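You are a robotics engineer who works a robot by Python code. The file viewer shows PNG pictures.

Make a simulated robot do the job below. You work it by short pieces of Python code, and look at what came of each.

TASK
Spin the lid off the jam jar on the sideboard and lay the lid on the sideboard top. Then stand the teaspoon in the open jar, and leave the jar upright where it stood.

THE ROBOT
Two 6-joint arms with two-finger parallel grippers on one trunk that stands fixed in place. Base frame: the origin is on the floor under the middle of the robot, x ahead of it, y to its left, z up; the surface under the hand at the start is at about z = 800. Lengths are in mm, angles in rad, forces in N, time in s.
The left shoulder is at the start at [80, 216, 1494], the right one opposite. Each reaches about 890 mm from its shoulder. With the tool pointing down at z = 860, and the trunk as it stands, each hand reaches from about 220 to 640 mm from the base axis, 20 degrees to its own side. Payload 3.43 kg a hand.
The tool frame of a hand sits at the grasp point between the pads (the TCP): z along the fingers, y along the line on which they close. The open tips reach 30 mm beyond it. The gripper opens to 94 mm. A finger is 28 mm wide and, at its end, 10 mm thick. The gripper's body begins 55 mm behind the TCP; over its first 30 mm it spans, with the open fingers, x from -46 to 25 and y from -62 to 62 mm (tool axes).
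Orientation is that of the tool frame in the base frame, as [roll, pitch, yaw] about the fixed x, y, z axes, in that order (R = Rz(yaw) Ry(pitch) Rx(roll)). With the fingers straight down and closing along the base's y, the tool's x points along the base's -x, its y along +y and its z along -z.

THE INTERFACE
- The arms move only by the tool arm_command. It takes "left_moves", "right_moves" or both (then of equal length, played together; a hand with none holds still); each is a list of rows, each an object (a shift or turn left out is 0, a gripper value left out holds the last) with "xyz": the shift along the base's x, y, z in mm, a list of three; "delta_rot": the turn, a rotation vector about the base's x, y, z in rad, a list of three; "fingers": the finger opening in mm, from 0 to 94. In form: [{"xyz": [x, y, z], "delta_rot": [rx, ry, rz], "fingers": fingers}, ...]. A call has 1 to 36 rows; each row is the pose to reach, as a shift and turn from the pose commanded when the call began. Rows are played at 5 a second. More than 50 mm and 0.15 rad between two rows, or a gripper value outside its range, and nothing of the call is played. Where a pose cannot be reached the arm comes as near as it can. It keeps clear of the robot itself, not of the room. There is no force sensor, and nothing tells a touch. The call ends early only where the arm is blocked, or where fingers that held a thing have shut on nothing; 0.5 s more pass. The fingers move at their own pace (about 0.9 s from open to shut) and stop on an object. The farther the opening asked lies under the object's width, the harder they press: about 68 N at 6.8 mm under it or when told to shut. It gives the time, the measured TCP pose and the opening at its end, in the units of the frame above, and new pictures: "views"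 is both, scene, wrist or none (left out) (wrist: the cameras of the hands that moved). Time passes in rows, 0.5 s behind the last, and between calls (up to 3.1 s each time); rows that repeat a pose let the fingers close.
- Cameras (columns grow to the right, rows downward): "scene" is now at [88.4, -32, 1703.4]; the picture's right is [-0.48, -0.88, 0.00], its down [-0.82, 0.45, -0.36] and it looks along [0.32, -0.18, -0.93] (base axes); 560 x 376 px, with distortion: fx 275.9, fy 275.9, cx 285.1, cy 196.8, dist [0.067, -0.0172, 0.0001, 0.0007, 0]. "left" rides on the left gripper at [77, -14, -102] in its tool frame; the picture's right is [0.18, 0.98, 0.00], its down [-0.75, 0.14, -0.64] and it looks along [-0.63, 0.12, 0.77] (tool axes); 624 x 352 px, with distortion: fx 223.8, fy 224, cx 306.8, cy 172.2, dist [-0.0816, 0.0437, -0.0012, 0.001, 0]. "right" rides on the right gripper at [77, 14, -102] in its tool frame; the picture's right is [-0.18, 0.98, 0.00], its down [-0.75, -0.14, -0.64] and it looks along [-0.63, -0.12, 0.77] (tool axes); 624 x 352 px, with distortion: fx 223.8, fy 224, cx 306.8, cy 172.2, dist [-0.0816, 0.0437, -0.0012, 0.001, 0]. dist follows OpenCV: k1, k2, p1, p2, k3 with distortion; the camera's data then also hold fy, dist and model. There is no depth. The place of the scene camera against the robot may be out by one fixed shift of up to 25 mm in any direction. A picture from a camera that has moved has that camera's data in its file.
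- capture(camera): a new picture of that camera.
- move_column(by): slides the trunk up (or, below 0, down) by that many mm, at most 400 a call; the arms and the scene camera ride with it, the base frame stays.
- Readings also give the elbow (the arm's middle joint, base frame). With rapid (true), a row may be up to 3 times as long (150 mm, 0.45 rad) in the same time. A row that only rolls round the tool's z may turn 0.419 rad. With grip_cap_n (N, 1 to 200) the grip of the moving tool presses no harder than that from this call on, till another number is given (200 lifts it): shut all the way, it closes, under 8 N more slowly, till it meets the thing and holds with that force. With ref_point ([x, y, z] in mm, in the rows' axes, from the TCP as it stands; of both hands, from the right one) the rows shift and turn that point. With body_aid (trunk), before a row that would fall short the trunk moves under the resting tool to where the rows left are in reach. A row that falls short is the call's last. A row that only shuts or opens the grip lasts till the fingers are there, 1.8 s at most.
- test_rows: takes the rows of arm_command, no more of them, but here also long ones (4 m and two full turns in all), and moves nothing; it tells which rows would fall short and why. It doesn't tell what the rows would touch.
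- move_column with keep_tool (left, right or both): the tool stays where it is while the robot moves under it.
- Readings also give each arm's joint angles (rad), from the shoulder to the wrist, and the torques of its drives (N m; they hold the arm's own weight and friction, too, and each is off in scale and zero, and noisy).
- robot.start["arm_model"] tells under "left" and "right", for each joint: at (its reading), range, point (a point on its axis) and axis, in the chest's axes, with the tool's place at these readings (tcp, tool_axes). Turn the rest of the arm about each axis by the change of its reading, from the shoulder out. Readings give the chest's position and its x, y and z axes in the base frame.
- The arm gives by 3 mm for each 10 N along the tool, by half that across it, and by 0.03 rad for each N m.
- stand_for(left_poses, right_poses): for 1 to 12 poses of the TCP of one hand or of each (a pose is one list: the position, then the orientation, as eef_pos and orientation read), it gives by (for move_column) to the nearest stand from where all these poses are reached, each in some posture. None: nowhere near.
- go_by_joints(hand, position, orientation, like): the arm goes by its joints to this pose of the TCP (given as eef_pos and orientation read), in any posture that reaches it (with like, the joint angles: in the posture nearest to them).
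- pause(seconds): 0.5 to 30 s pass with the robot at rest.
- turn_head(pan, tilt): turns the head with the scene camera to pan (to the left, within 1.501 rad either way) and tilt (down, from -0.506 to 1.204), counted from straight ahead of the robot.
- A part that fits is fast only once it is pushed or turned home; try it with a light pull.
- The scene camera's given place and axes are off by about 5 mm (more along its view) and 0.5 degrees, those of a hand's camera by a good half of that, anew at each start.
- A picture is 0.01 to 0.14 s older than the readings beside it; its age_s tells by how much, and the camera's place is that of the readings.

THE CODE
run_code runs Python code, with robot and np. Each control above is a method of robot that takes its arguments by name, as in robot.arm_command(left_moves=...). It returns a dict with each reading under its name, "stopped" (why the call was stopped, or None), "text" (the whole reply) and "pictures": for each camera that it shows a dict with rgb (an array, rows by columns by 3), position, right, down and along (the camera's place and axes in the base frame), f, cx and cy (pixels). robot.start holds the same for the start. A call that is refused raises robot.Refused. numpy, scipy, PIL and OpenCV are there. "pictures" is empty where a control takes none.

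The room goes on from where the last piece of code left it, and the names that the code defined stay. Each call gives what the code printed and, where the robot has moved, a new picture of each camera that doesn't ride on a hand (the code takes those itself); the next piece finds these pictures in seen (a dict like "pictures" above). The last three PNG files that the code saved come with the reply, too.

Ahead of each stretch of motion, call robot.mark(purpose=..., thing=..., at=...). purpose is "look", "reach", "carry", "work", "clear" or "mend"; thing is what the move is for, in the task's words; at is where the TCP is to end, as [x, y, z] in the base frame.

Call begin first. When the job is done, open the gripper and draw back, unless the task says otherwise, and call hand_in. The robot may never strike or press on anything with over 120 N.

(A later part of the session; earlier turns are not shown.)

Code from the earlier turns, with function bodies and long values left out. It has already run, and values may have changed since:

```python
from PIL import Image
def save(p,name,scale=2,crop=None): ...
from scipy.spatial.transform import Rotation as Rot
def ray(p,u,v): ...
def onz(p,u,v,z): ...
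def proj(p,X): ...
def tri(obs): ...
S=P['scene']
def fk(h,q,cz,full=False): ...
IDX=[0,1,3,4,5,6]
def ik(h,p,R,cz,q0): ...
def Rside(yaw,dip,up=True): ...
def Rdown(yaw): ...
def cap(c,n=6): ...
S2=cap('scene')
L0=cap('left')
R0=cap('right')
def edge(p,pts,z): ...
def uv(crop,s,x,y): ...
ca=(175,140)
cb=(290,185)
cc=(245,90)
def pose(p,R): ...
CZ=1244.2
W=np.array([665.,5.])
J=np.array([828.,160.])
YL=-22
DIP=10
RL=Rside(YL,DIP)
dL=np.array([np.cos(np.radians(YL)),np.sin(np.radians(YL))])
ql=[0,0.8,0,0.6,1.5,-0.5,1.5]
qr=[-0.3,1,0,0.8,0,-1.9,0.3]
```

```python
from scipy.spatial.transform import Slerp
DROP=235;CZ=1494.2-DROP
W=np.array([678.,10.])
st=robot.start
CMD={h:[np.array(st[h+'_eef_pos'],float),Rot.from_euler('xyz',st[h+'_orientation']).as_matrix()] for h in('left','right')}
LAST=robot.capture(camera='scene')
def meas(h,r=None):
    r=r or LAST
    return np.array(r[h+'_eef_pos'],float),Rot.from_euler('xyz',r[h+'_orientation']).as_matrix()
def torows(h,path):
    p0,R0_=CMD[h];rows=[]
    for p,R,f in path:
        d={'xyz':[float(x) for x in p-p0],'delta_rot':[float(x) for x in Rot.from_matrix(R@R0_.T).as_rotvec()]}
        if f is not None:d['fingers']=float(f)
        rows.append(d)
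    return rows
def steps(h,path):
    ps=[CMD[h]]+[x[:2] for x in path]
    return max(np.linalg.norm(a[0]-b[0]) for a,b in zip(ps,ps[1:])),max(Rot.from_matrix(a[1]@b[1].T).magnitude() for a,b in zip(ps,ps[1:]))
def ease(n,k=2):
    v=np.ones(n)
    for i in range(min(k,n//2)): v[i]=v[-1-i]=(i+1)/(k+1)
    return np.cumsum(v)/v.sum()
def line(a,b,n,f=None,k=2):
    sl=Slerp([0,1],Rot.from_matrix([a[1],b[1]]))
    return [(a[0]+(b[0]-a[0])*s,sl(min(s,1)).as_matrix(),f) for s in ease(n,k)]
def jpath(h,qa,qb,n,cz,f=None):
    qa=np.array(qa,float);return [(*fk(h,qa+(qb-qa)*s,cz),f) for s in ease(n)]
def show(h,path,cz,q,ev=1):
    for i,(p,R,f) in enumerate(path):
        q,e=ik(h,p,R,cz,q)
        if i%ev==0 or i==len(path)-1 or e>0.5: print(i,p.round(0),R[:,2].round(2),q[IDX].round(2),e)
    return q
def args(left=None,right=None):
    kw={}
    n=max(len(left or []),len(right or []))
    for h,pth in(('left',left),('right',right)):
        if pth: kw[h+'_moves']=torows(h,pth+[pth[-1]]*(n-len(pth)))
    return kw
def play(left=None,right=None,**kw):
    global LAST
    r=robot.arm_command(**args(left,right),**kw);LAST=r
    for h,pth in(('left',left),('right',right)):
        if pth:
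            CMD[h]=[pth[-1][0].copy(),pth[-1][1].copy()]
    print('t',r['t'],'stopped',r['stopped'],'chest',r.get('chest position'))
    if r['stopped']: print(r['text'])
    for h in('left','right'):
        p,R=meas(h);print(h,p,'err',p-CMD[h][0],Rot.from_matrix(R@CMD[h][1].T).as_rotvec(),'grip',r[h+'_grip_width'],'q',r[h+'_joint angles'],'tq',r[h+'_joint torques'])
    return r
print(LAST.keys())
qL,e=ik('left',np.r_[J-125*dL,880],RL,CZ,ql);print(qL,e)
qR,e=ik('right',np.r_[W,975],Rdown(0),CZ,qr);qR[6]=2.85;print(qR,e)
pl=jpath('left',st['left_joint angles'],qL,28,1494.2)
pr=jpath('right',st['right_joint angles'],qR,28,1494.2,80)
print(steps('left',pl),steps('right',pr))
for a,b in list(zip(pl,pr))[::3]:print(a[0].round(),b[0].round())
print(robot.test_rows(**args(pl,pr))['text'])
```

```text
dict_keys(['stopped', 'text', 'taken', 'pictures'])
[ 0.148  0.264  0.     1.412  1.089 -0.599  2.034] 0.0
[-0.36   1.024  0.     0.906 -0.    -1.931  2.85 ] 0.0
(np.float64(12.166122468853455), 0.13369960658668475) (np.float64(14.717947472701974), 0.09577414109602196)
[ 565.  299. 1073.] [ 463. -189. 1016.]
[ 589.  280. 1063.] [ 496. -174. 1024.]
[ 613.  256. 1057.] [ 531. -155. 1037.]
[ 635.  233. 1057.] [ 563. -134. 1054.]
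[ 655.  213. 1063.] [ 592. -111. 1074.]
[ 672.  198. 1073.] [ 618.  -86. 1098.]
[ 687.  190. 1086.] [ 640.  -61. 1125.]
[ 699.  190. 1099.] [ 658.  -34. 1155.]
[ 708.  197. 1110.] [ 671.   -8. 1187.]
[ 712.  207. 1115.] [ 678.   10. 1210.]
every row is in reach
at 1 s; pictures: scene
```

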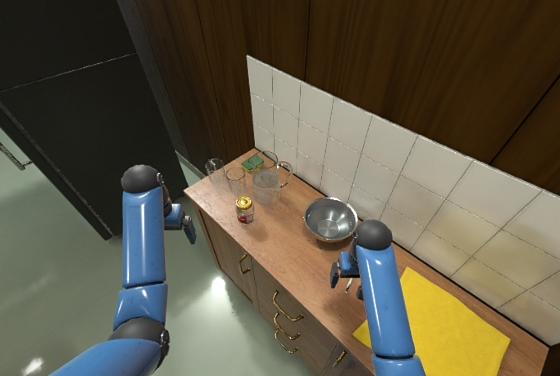

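```python
robot.mark(purpose='reach',thing='jam jar',at=[712,207,880])
r=play(pl,pr)
print(r['left_elbow'],r['right_elbow'])
L1=cap('left');R1=cap('right');S3=cap('scene')
save(L1,'a.png',2);save(R1,'b.png',2)
```

```text
t 7.3 stopped None chest [0.1, 0.7, 1494.2]
left [ 712.5  206.6 1114.6] err [ 0.398 -0.226 -0.4  ] [-0.002 -0.003 -0.001] grip 93.9 q [0.15, 0.264, 0.0, 1.412, 1.098, -0.602, 2.025] tq [1.11, 14.78, -1.23, 8.79, 0.25, 0.6, -0.4]
right [ 678.8    9.8 1211.1] err [ 0.847 -0.114  1.1  ] [-0.001  0.     0.001] grip 79.9 q [-0.36, 1.025, 0.0, 0.909, 0.0, -1.936, 2.848] tq [0.07, 24.14, -0.23, 7.35, -0.13, 0.07, 0.05]
[207.4, 231.7, 1151.7] [386.5, -100.3, 1338.6]
at 7 s; pictures: scene, a.png, b.png
```

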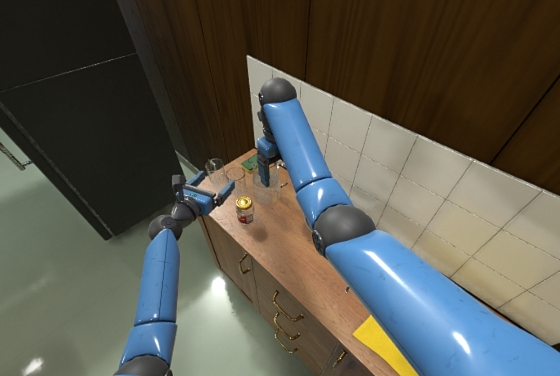

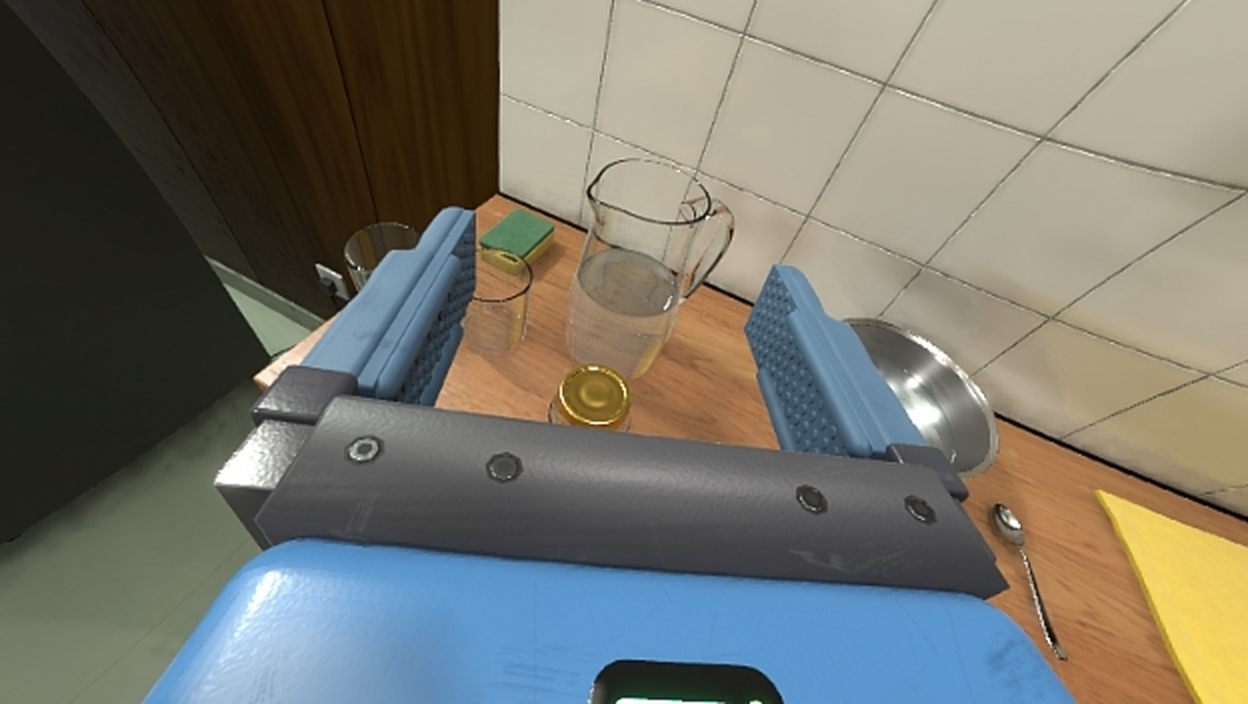

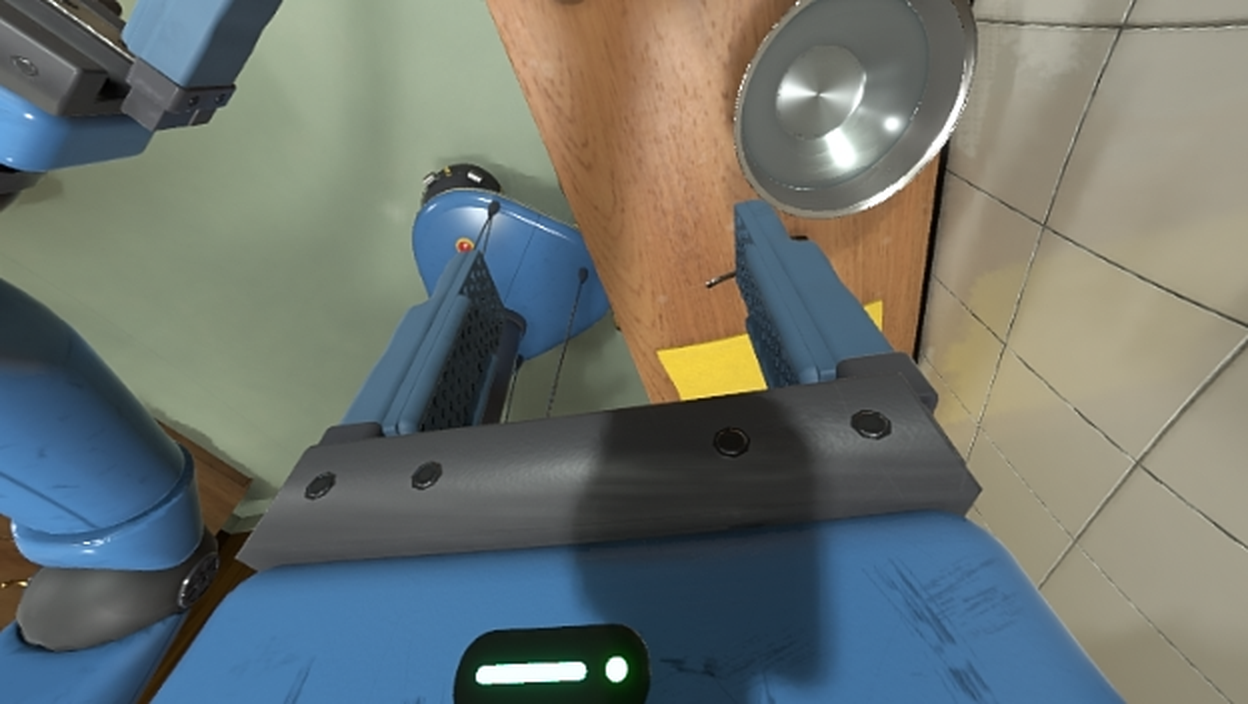

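```python
u2=lambda x,y:(x/2-.5,y/2-.5)
print('lid',tri([(L1,*u2(595,393)),(R0,*uv((470,170),7,390,567))]))
print('spoon end',tri([(L1,*u2(1063,659)),(R0,*uv(cc,10,515,95)),(R1,*u2(706,285))]))
print('spoon tip',tri([(L1,*u2(997,504)),(R0,*uv(cc,10,288,833))]))
print('corner',tri([(L1,*u2(254,379)),(R0,*uv((470,170),7,943,457))]))
print('bowl',onz(R1,*u2(821,95),805),[onz(R1,*u2(*q),890) for q in[(735,120),(820,217),(977,50)]])
print('jug',onz(L1,*u2(567,330),802),onz(L1,*u2(660,350),802))
```

```text
lid (array([813.476, 147.368, 905.721]), [2.2, 2.2])
spoon end (array([ 506.039, -215.425,  796.306]), [7.3, 2.0, 8.0])
spoon tip (array([ 623.02 , -281.961,  811.207]), [0.3, 0.3])
corner (array([969.943, 440.688, 799.174]), [2.0, 2.0])
bowl [ 763.701 -182.822  805.   ] [array([710.748, -90.888, 890.   ]), array([ 676.719, -221.237,  890.   ]), array([ 842.559, -233.601,  890.   ])]
jug [971.643 112.959 802.   ] [918.228   9.531 802.   ]
at 7 s; pictures: none, as the robot has not moved
```

```python
r=robot.move_column(by=-DROP);LAST=r;print(r['text'])
for h in CMD: CMD[h][0]=CMD[h][0]-[0,0,DROP]
L2=cap('left');R2=cap('right');S4=cap('scene')
save(L2,'a.png',2);save(R2,'b.png',2);save(L2,'c.png',6,(240,0,400,180))
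```

```text
t: 10.8
left_eef_pos: [711.9, 206.9, 879.5]
left_orientation: [-3.133, -1.4, -0.393]
left_grip_width: 93.9
left_joint angles: [0.152, 0.264, 0.0, 1.41, 1.103, -0.6, 2.019]
left_joint torques: [0.02, 15.5, -1.34, 8.32, 0.28, 0.68, -0.26]
left_elbow: [208.1, 232.7, 920.2]
right_eef_pos: [678.1, 8.7, 975.8]
right_orientation: [3.141, 0.0, 0.655]
right_grip_width: 79.9
right_joint angles: [-0.36, 1.026, 0.0, 0.908, 0.0, -1.934, 2.847]
right_joint torques: [1.0, 23.92, -0.35, 7.25, -0.21, -0.04, 0.08]
right_elbow: [390.2, -100.7, 1104.0]
trunk travel left (down, up): [-590.0, 250.0]
chest position: [-0.3, 0.6, 1258.4]
chest axes: [[1.0, 0.0, 0.0001], [0.0, 1.0, 0.0], [-0.0001, 0.0, 1.0]]
head pan, tilt: [-0.002, 0.85]
at 11 s; pictures: scene, a.png, b.png, c.png
```

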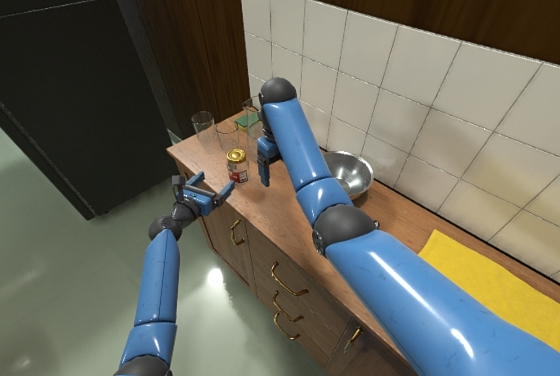

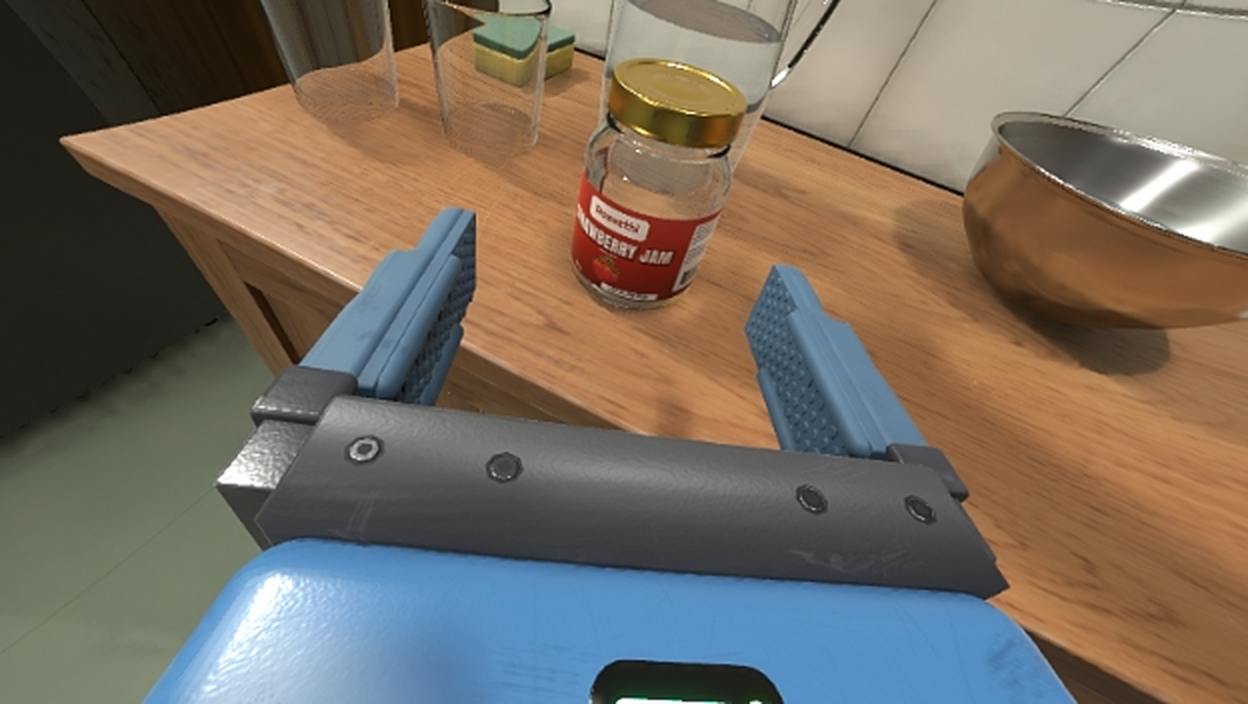

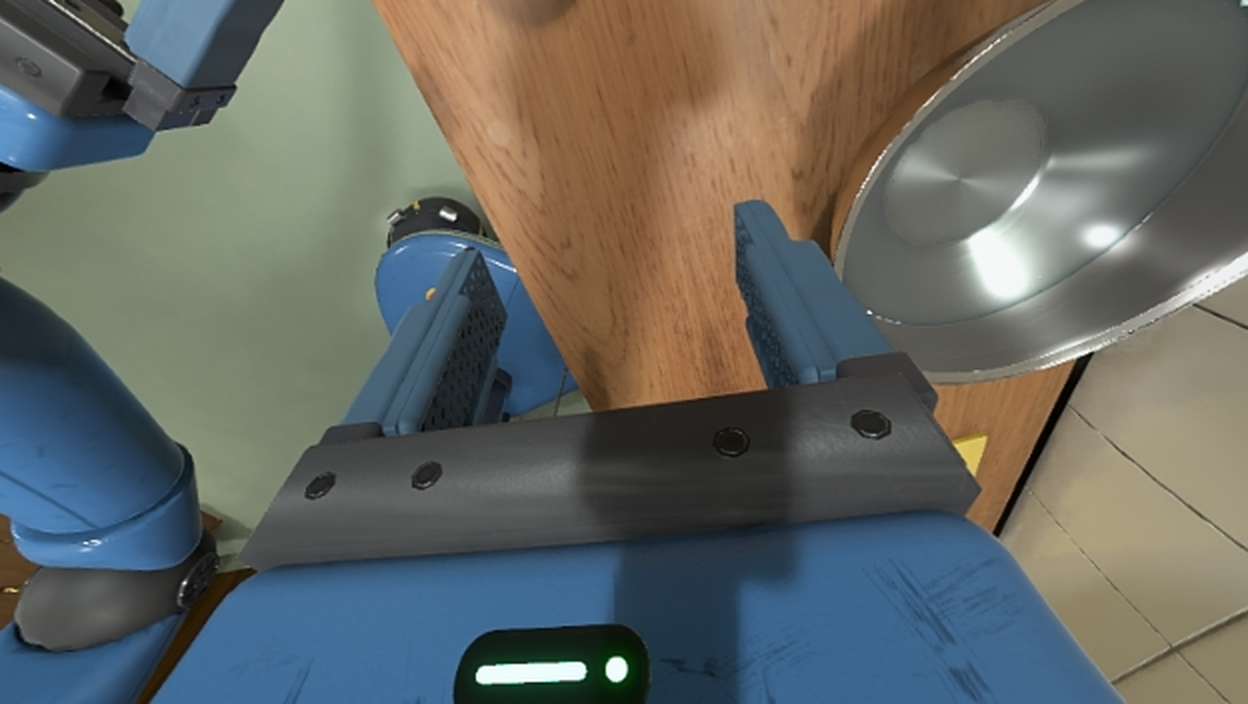

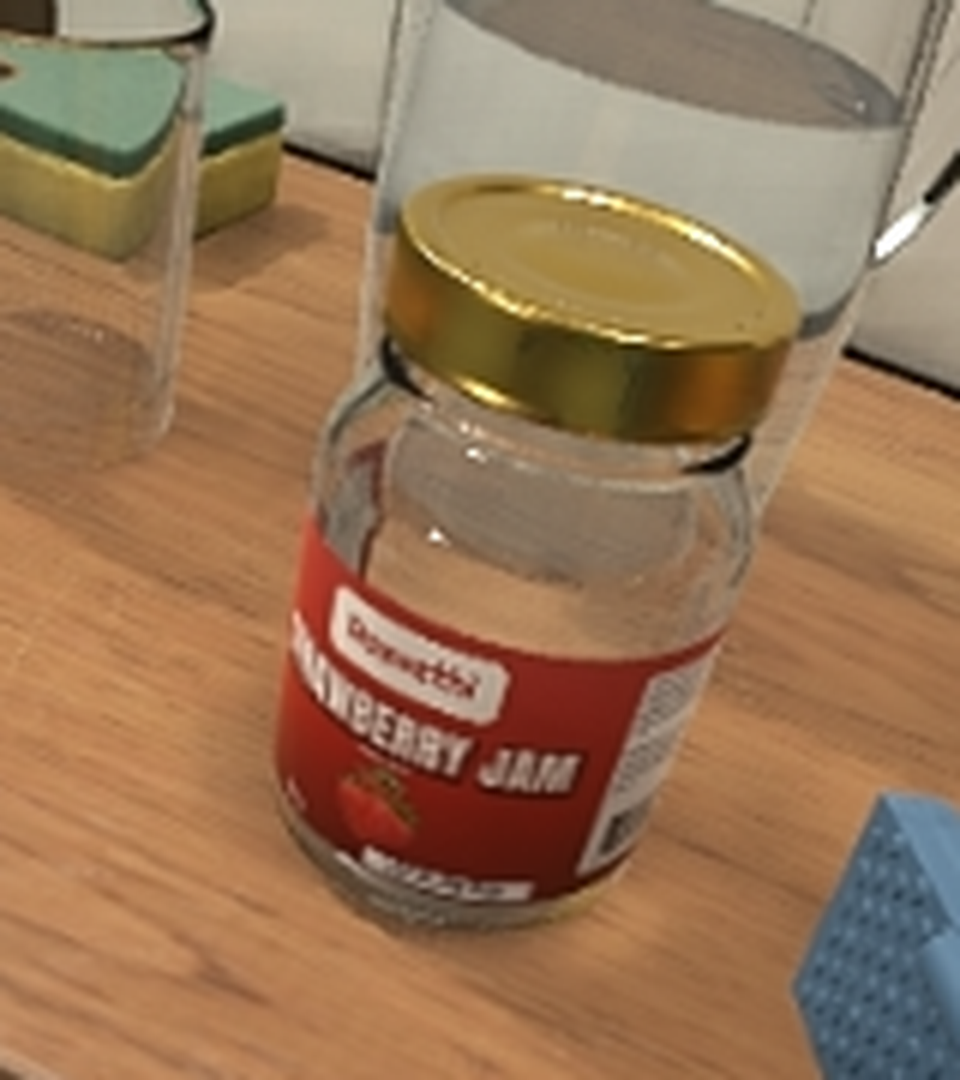

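```python
c6=lambda x,y:uv((240,0),6,x,y)
print('lid',tri([(L1,*u2(595,393)),(L2,*c6(602,256))]))
print('lid3',tri([(L1,*u2(595,393)),(L2,*c6(602,256)),(R0,*uv((470,170),7,390,567))]))
print('corner',tri([(L1,*u2(254,379)),(L2,*u2(60,139)),(R0,*uv((470,170),7,943,457))]),tri([(L1,*u2(254,379)),(L2,*u2(60,139))]))
print('bowl',tri([(R1,*u2(821,95)),(R2,*u2(962,178))]))
from PIL import ImageDraw
def circ(c,r,z,n=60):
    a=np.linspace(0,2*np.pi,n);return np.stack([c[0]+r*np.cos(a),c[1]+r*np.sin(a),z+0*a],1)
def over(p,name,curves,scale=4,crop=None):
    im=Image.fromarray(p['rgb']);crop=crop or (0,0,im.width,im.height);im=im.crop(crop)
    im=im.resize((int(im.width*scale),int(im.height*scale)),Image.LANCZOS);d=ImageDraw.Draw(im)
    for i,c in enumerate(curves):
        q=(proj(p,c)+0.5-crop[:2])*scale
        for x,y in q:d.ellipse([x-1.5,y-1.5,x+1.5,y+1.5],fill=['lime','cyan','magenta','blue','white'][i%5])
    im.save(name)
X,_=tri([(L1,*u2(595,393)),(L2,*c6(602,256))])
def lat(p,u,v,c):
    o,d=ray(p,u,v);n=np.array([-d[1],d[0]])/np.hypot(*d[:2]);t=((c[:2]-o[:2])@d[:2])/(d[:2]@d[:2]);return round((o[:2]-c[:2])@n,1),round(o[2]+t*d[2],1)
for q in [(388,270),(785,360),(300,560),(720,640),(277,720),(650,820)]:print(q,lat(L2,*c6(*q),X))
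cv=[circ(X,28,X[2]),circ(X,28,X[2]-15),circ(X,34,860),circ(X,31,801)]
over(L2,'a.png',cv,6,(240,0,400,180));over(L1,'b.png',cv[:2],10,(260,160,340,230))
```

```text
lid (array([812.867, 146.429, 909.61 ]), [0.9, 0.9])
lid3 (array([812.167, 146.63 , 907.904]), [1.9, 2.0, 3.2])
corner (array([968.077, 437.474, 802.093]), [1.5, 2.9, 3.5]) (array([969.601, 437.005, 802.996]), [1.4, 1.4])
bowl (array([ 762.323, -175.092,  822.193]), [0.9, 0.9])
(388, 270) (np.float64(28.3), np.float64(901.7))
(785, 360) (np.float64(-30.0), np.float64(904.3))
(300, 560) (np.float64(34.8), np.float64(854.4))
(720, 640) (np.float64(-36.5), np.float64(860.7))
(277, 720) (np.float64(35.0), np.float64(821.4))
(650, 820) (np.float64(-37.2), np.float64(822.1))
at 11 s; pictures: a.png, b.png
```

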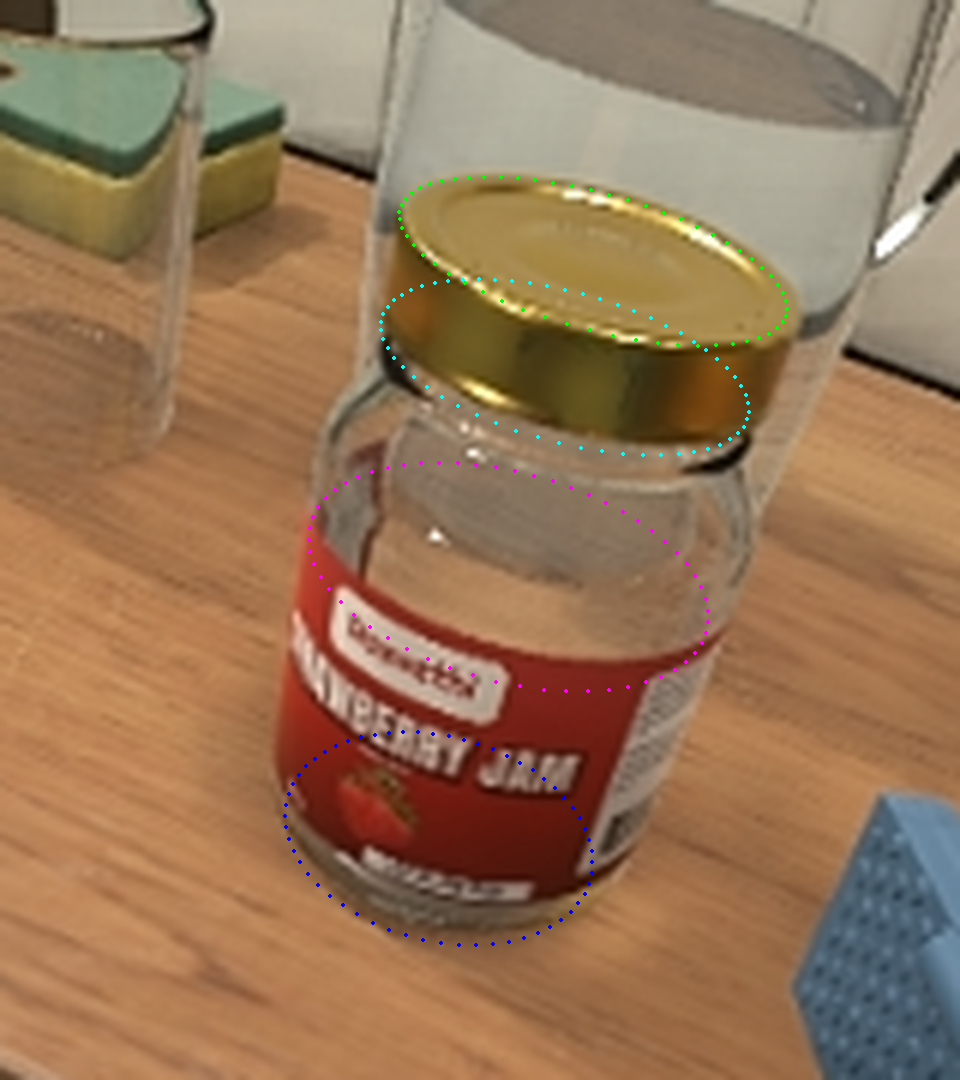

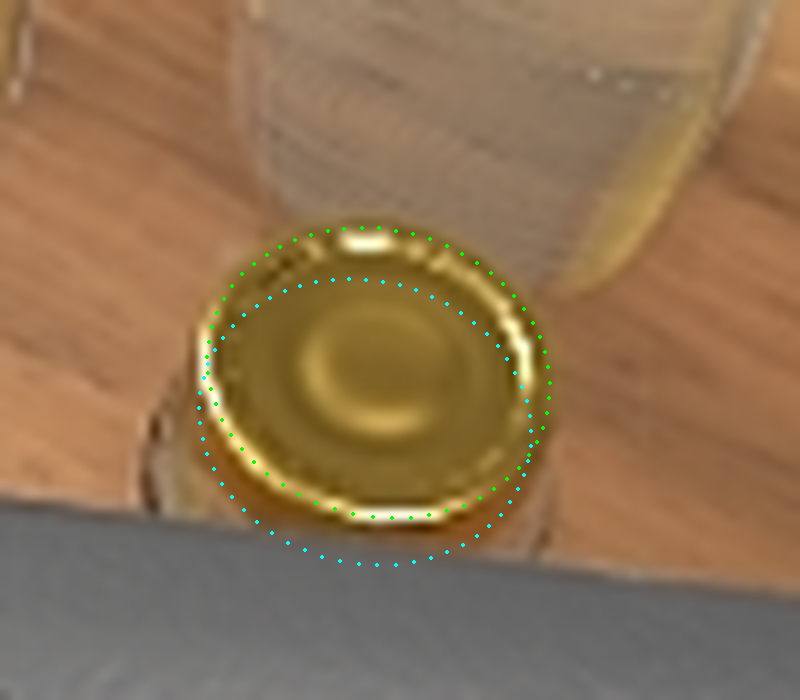

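```python
J=np.array([812.5,146.]);YL=-28;RL=Rside(YL,DIP)
dv=lambda y:np.array([np.cos(np.radians(y)),np.sin(np.radians(y))])
GL=[np.r_[J-10*dv(YL),852],RL]
mid=[np.r_[J-65*dv(YL),864],RL]
pl=line(CMD['left'],mid,3,k=0)+[(mid[0]+(GL[0]-mid[0])*s,RL,None) for s in(.35,.65,.88,1)]
show('left',pl,CZ,LAST['left_joint angles'])
t=robot.test_rows(**args(pl))['text'];print(t)
if t.startswith('every'):
    robot.mark(purpose='reach',thing='jam jar',at=GL[0].tolist())
    play(pl)
    L3=cap('left')
    over(L3,'a.png',[circ(J,29,909.3),circ(J,29,896.5),circ(J,35.5,865),circ(J,31,802)],2)
```

```text
0 [726. 197. 875.] [ 0.9  -0.4  -0.17] [ 0.14  0.31  1.32  1.15 -0.6   1.96] 0.0
1 [741. 187. 869.] [ 0.89 -0.43 -0.17] [ 0.12  0.37  1.23  1.23 -0.61  1.87] 0.0
2 [755. 177. 864.] [ 0.87 -0.46 -0.17] [ 0.11  0.43  1.12  1.3  -0.61  1.78] 0.0
3 [772. 167. 860.] [ 0.87 -0.46 -0.17] [ 0.09  0.49  1.01  1.37 -0.58  1.7 ] 0.0
4 [787. 160. 856.] [ 0.87 -0.46 -0.17] [ 0.07  0.55  0.9   1.44 -0.56  1.61] 0.0
5 [798. 154. 853.] [ 0.87 -0.46 -0.17] [ 0.06  0.6   0.8   1.52 -0.54  1.52] 0.0
6 [804. 151. 852.] [ 0.87 -0.46 -0.17] [ 0.05  0.63  0.74  1.57 -0.53  1.47] 0.0
every row is in reach
t 12.6 stopped None chest [0.4, 0.8, 1259.6]
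left [805.2 150.4 851.5] err [ 1.529 -0.295 -0.5  ] [-0.001  0.004 -0.001] grip 93.9 q [0.054, 0.627, 0.0, 0.74, 1.569, -0.534, 1.47] tq [0.98, 19.52, -0.99, 8.49, 0.23, 0.01, -0.32]
right [678.9   8.2 975.3] err [ 0.947 -1.714  0.3  ] [0.001 0.002 0.003] grip 79.9 q [-0.358, 1.025, 0.0, 0.909, 0.0, -1.934, 2.847] tq [0.32, 24.58, -0.29, 7.03, -0.15, 0.05, 0.11]
at 13 s; pictures: scene, a.png
```

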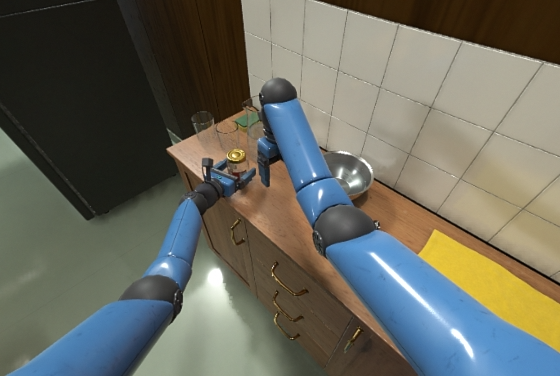

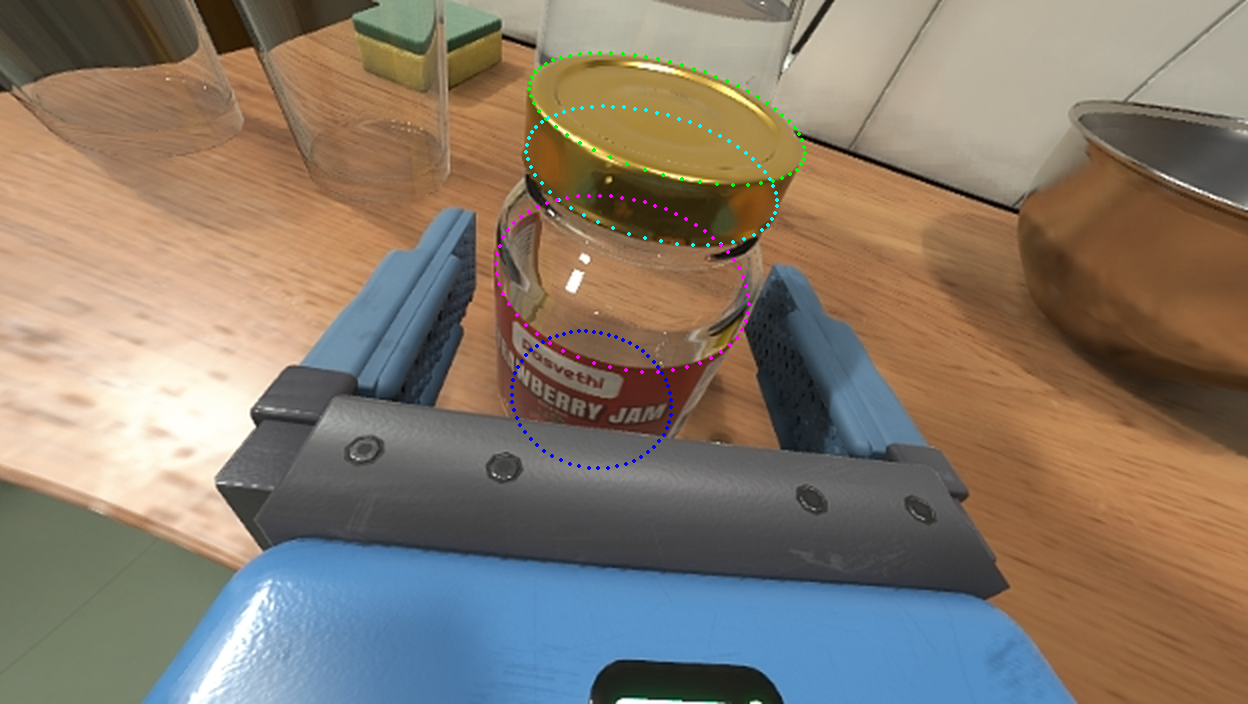

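```python
play([(GL[0],GL[1],0)])
GLm=meas('left')
L4=cap('left');S5=cap('scene');R3=cap('right')
JL=GLm[1].T@(np.r_[J,909.3]-GLm[0]);print('lid top in left tool',JL)
over(L4,'a.png',[circ(J,29,909.3),circ(J,29,896.5),circ(J,35.5,865)],2)
over(S5,'b.png',[L4['position'][None],R3['position'][None],circ(J,29,909.3)],7,(170,90,310,230))
```

```text
t 14.1 stopped None chest [-0.1, 0.9, 1259.6]
left [804.9 150.8 851.9] err [ 1.229  0.105 -0.1  ] [-0.003  0.003  0.003] grip 70.3 q [0.056, 0.627, 0.0, 0.742, 1.567, -0.534, 1.473] tq [0.66, 19.68, -0.99, 7.55, 0.19, 0.03, -0.34]
right [678.6   8.2 975.5] err [ 0.647 -1.714  0.5  ] [-0.    -0.     0.003] grip 79.9 q [-0.358, 1.025, 0.0, 0.909, 0.0, -1.934, 2.847] tq [0.23, 24.11, -0.38, 7.4, -0.18, 0.03, 0.08]
lid top in left tool [58.08   0.928 -1.212]
at 14 s; pictures: scene, a.png, b.png
```

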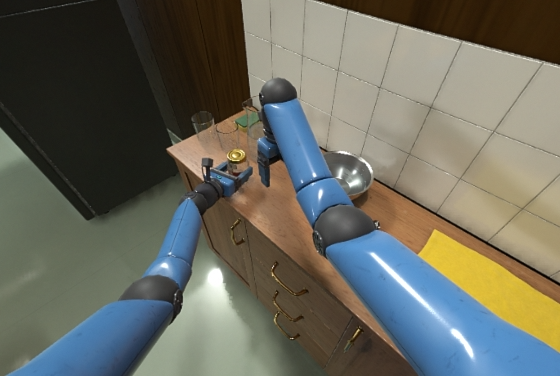

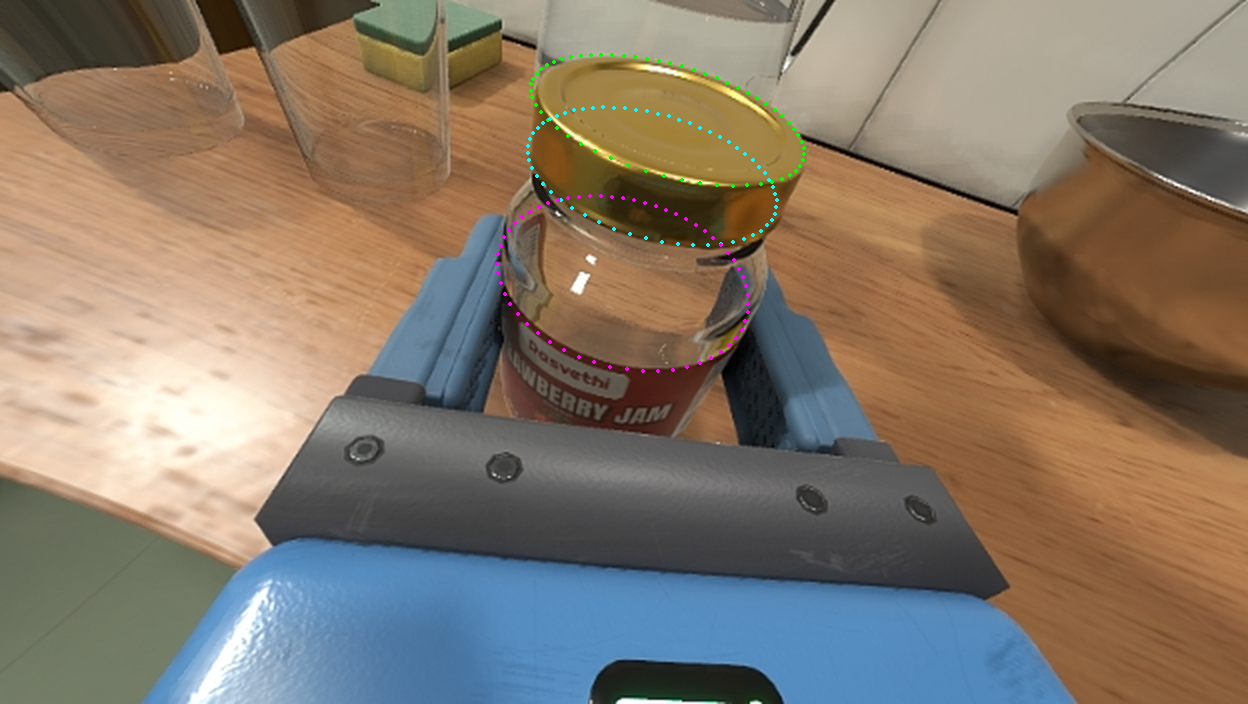

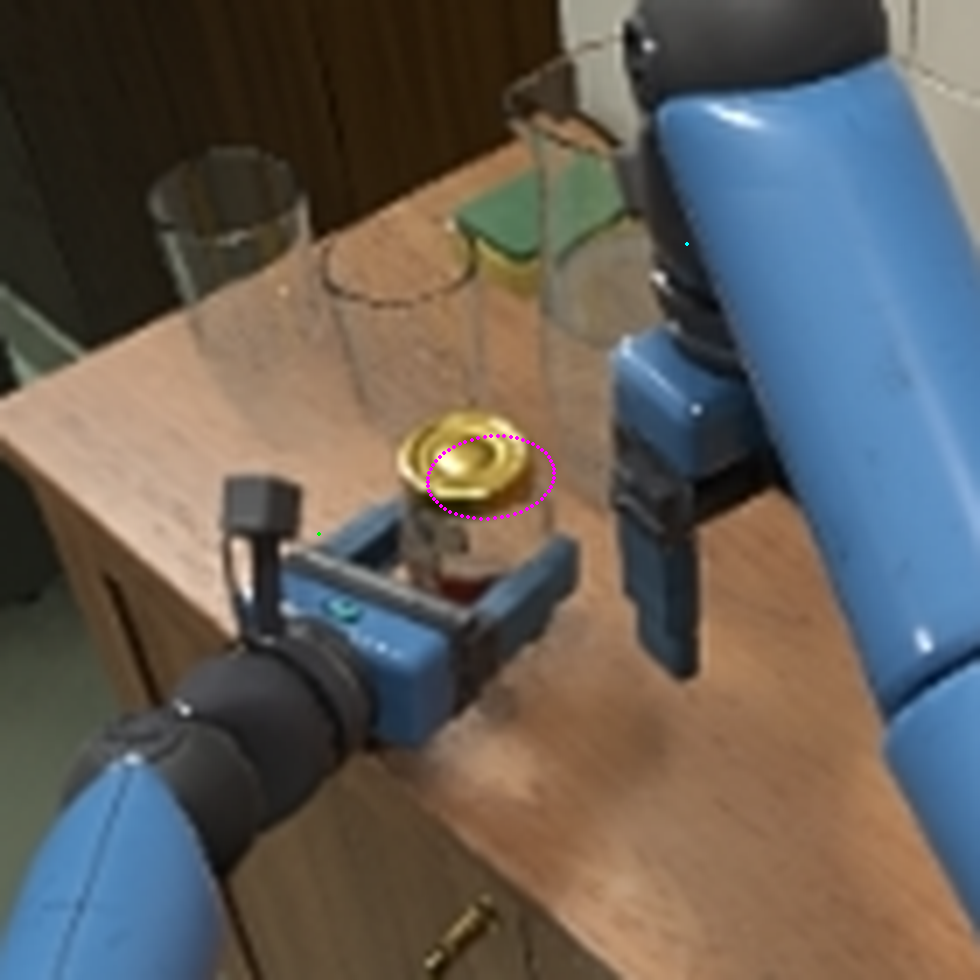

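```python
YW=-45
WL=[np.r_[np.array([678,9.])-9*dv(YW),851.6],Rside(YW,DIP)]
pl=line(GL,WL,9,k=3)
hs=[11,13,14,14,14,14,13,11,6]
pl=[(GL[0]+[0,0,6],GL[1],None)]+[(p+[0,0,h],R,None) for (p,R,f),h in zip(pl,hs)]+[(WL[0]+[0,0,2],WL[1],None),(WL[0],WL[1],None)]
t=robot.test_rows(**args(pl))['text'];print(t,steps('left',pl))
if t.startswith('every'):
    robot.mark(purpose='carry',thing='jam jar',at=WL[0].tolist())
    play(pl)
    L5=cap('left');R4=cap('right')
    p,R=meas('left');LT=p+R@(JL*[1,0,1]);print('lid top',LT)
    cv=[circ(LT,29,LT[2]),circ(LT,29,LT[2]-13)]
    over(L5,'a.png',cv,2);over(R4,'b.png',cv,2)
```

```text
every row is in reach (np.float64(31.511760765720577), 0.0494509954731727)
t 16.7 stopped None chest [-1.2, 1.5, 1259.0]
left [674.   17.9 865.1] err [ 2.364  2.536 13.5  ] [-0.01  -0.018  0.005] grip 70.0 q [-0.124, 0.281, 0.0, 1.323, 1.281, -0.681, 1.813] tq [-3.33, -1.77, -1.47, -2.78, -2.38, -2.34, -0.38]
right [676.1   9.2 976.4] err [-1.853 -0.714  1.4  ] [-0.    -0.     0.003] grip 79.9 q [-0.358, 1.023, 0.0, 0.909, 0.0, -1.934, 2.847] tq [0.37, 23.77, -0.13, 7.4, -0.17, -0.03, 0.09]
lid top [679.283  12.219 922.672]
at 17 s; pictures: scene, a.png, b.png
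```

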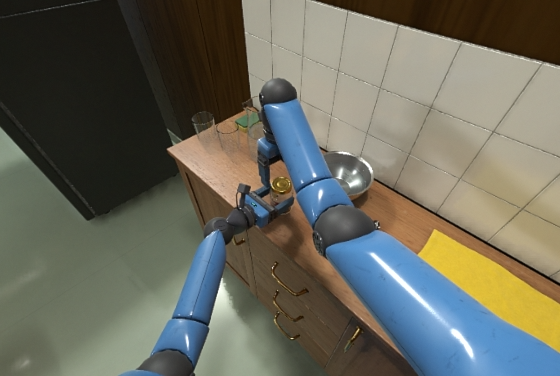

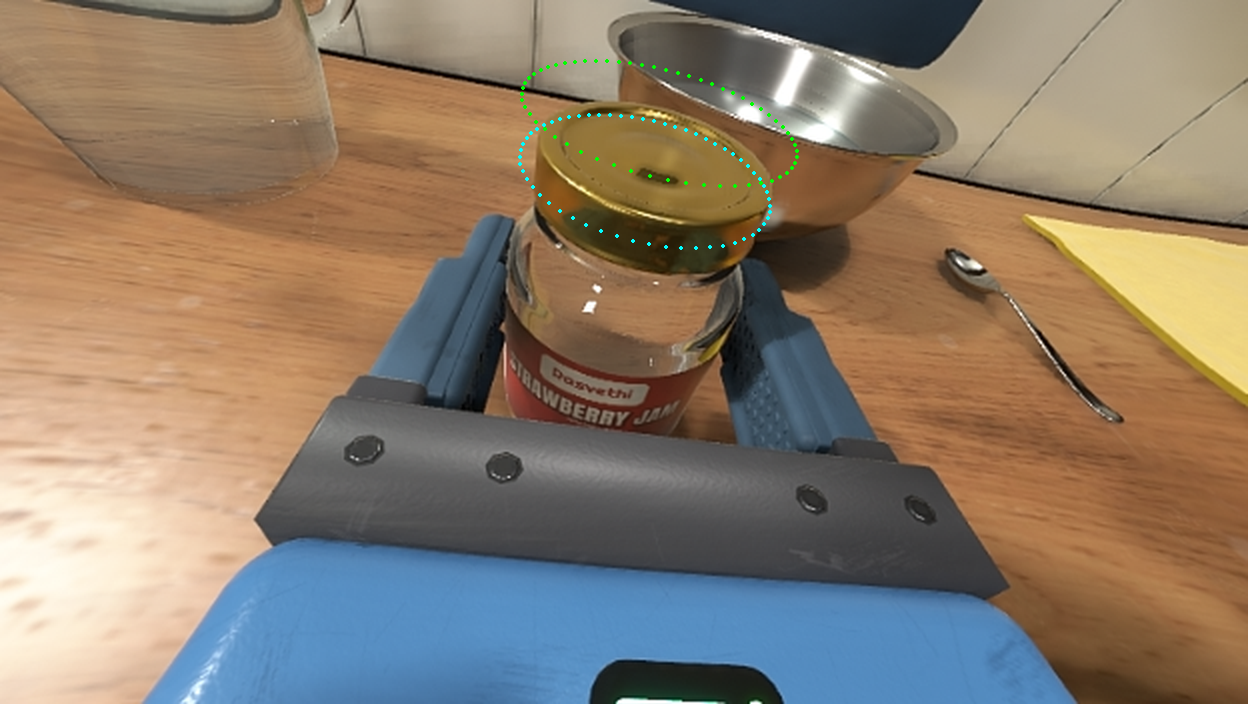

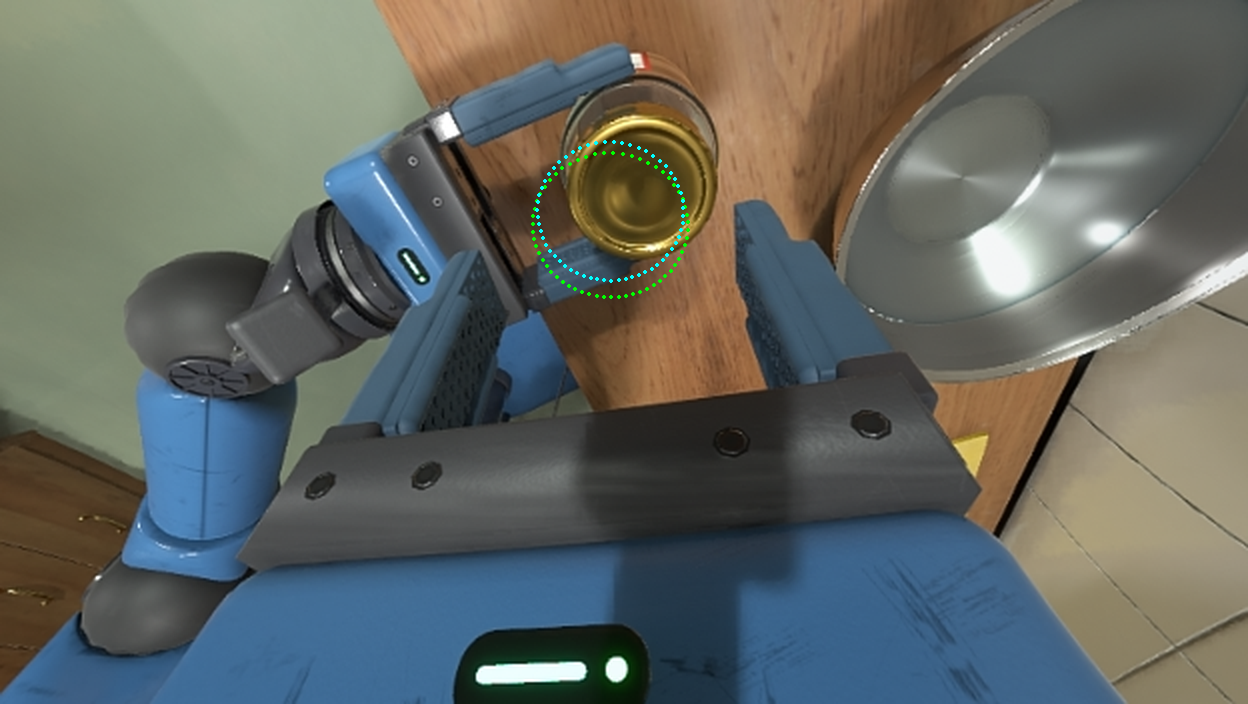

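```python
print(tri([(L5,*u2(657,156)),(R4,*u2(638,186))]))
save(L5,'a.png',6,(230,35,410,225));save(R4,'b.png',7,(250,10,390,150))
S6=cap('scene');save(S6,'c.png',9,(215,150,325,250))
```

```text
(array([690.292,   3.793, 905.149]), [5.2, 5.2])
at 17 s; pictures: a.png, b.png, c.png
```

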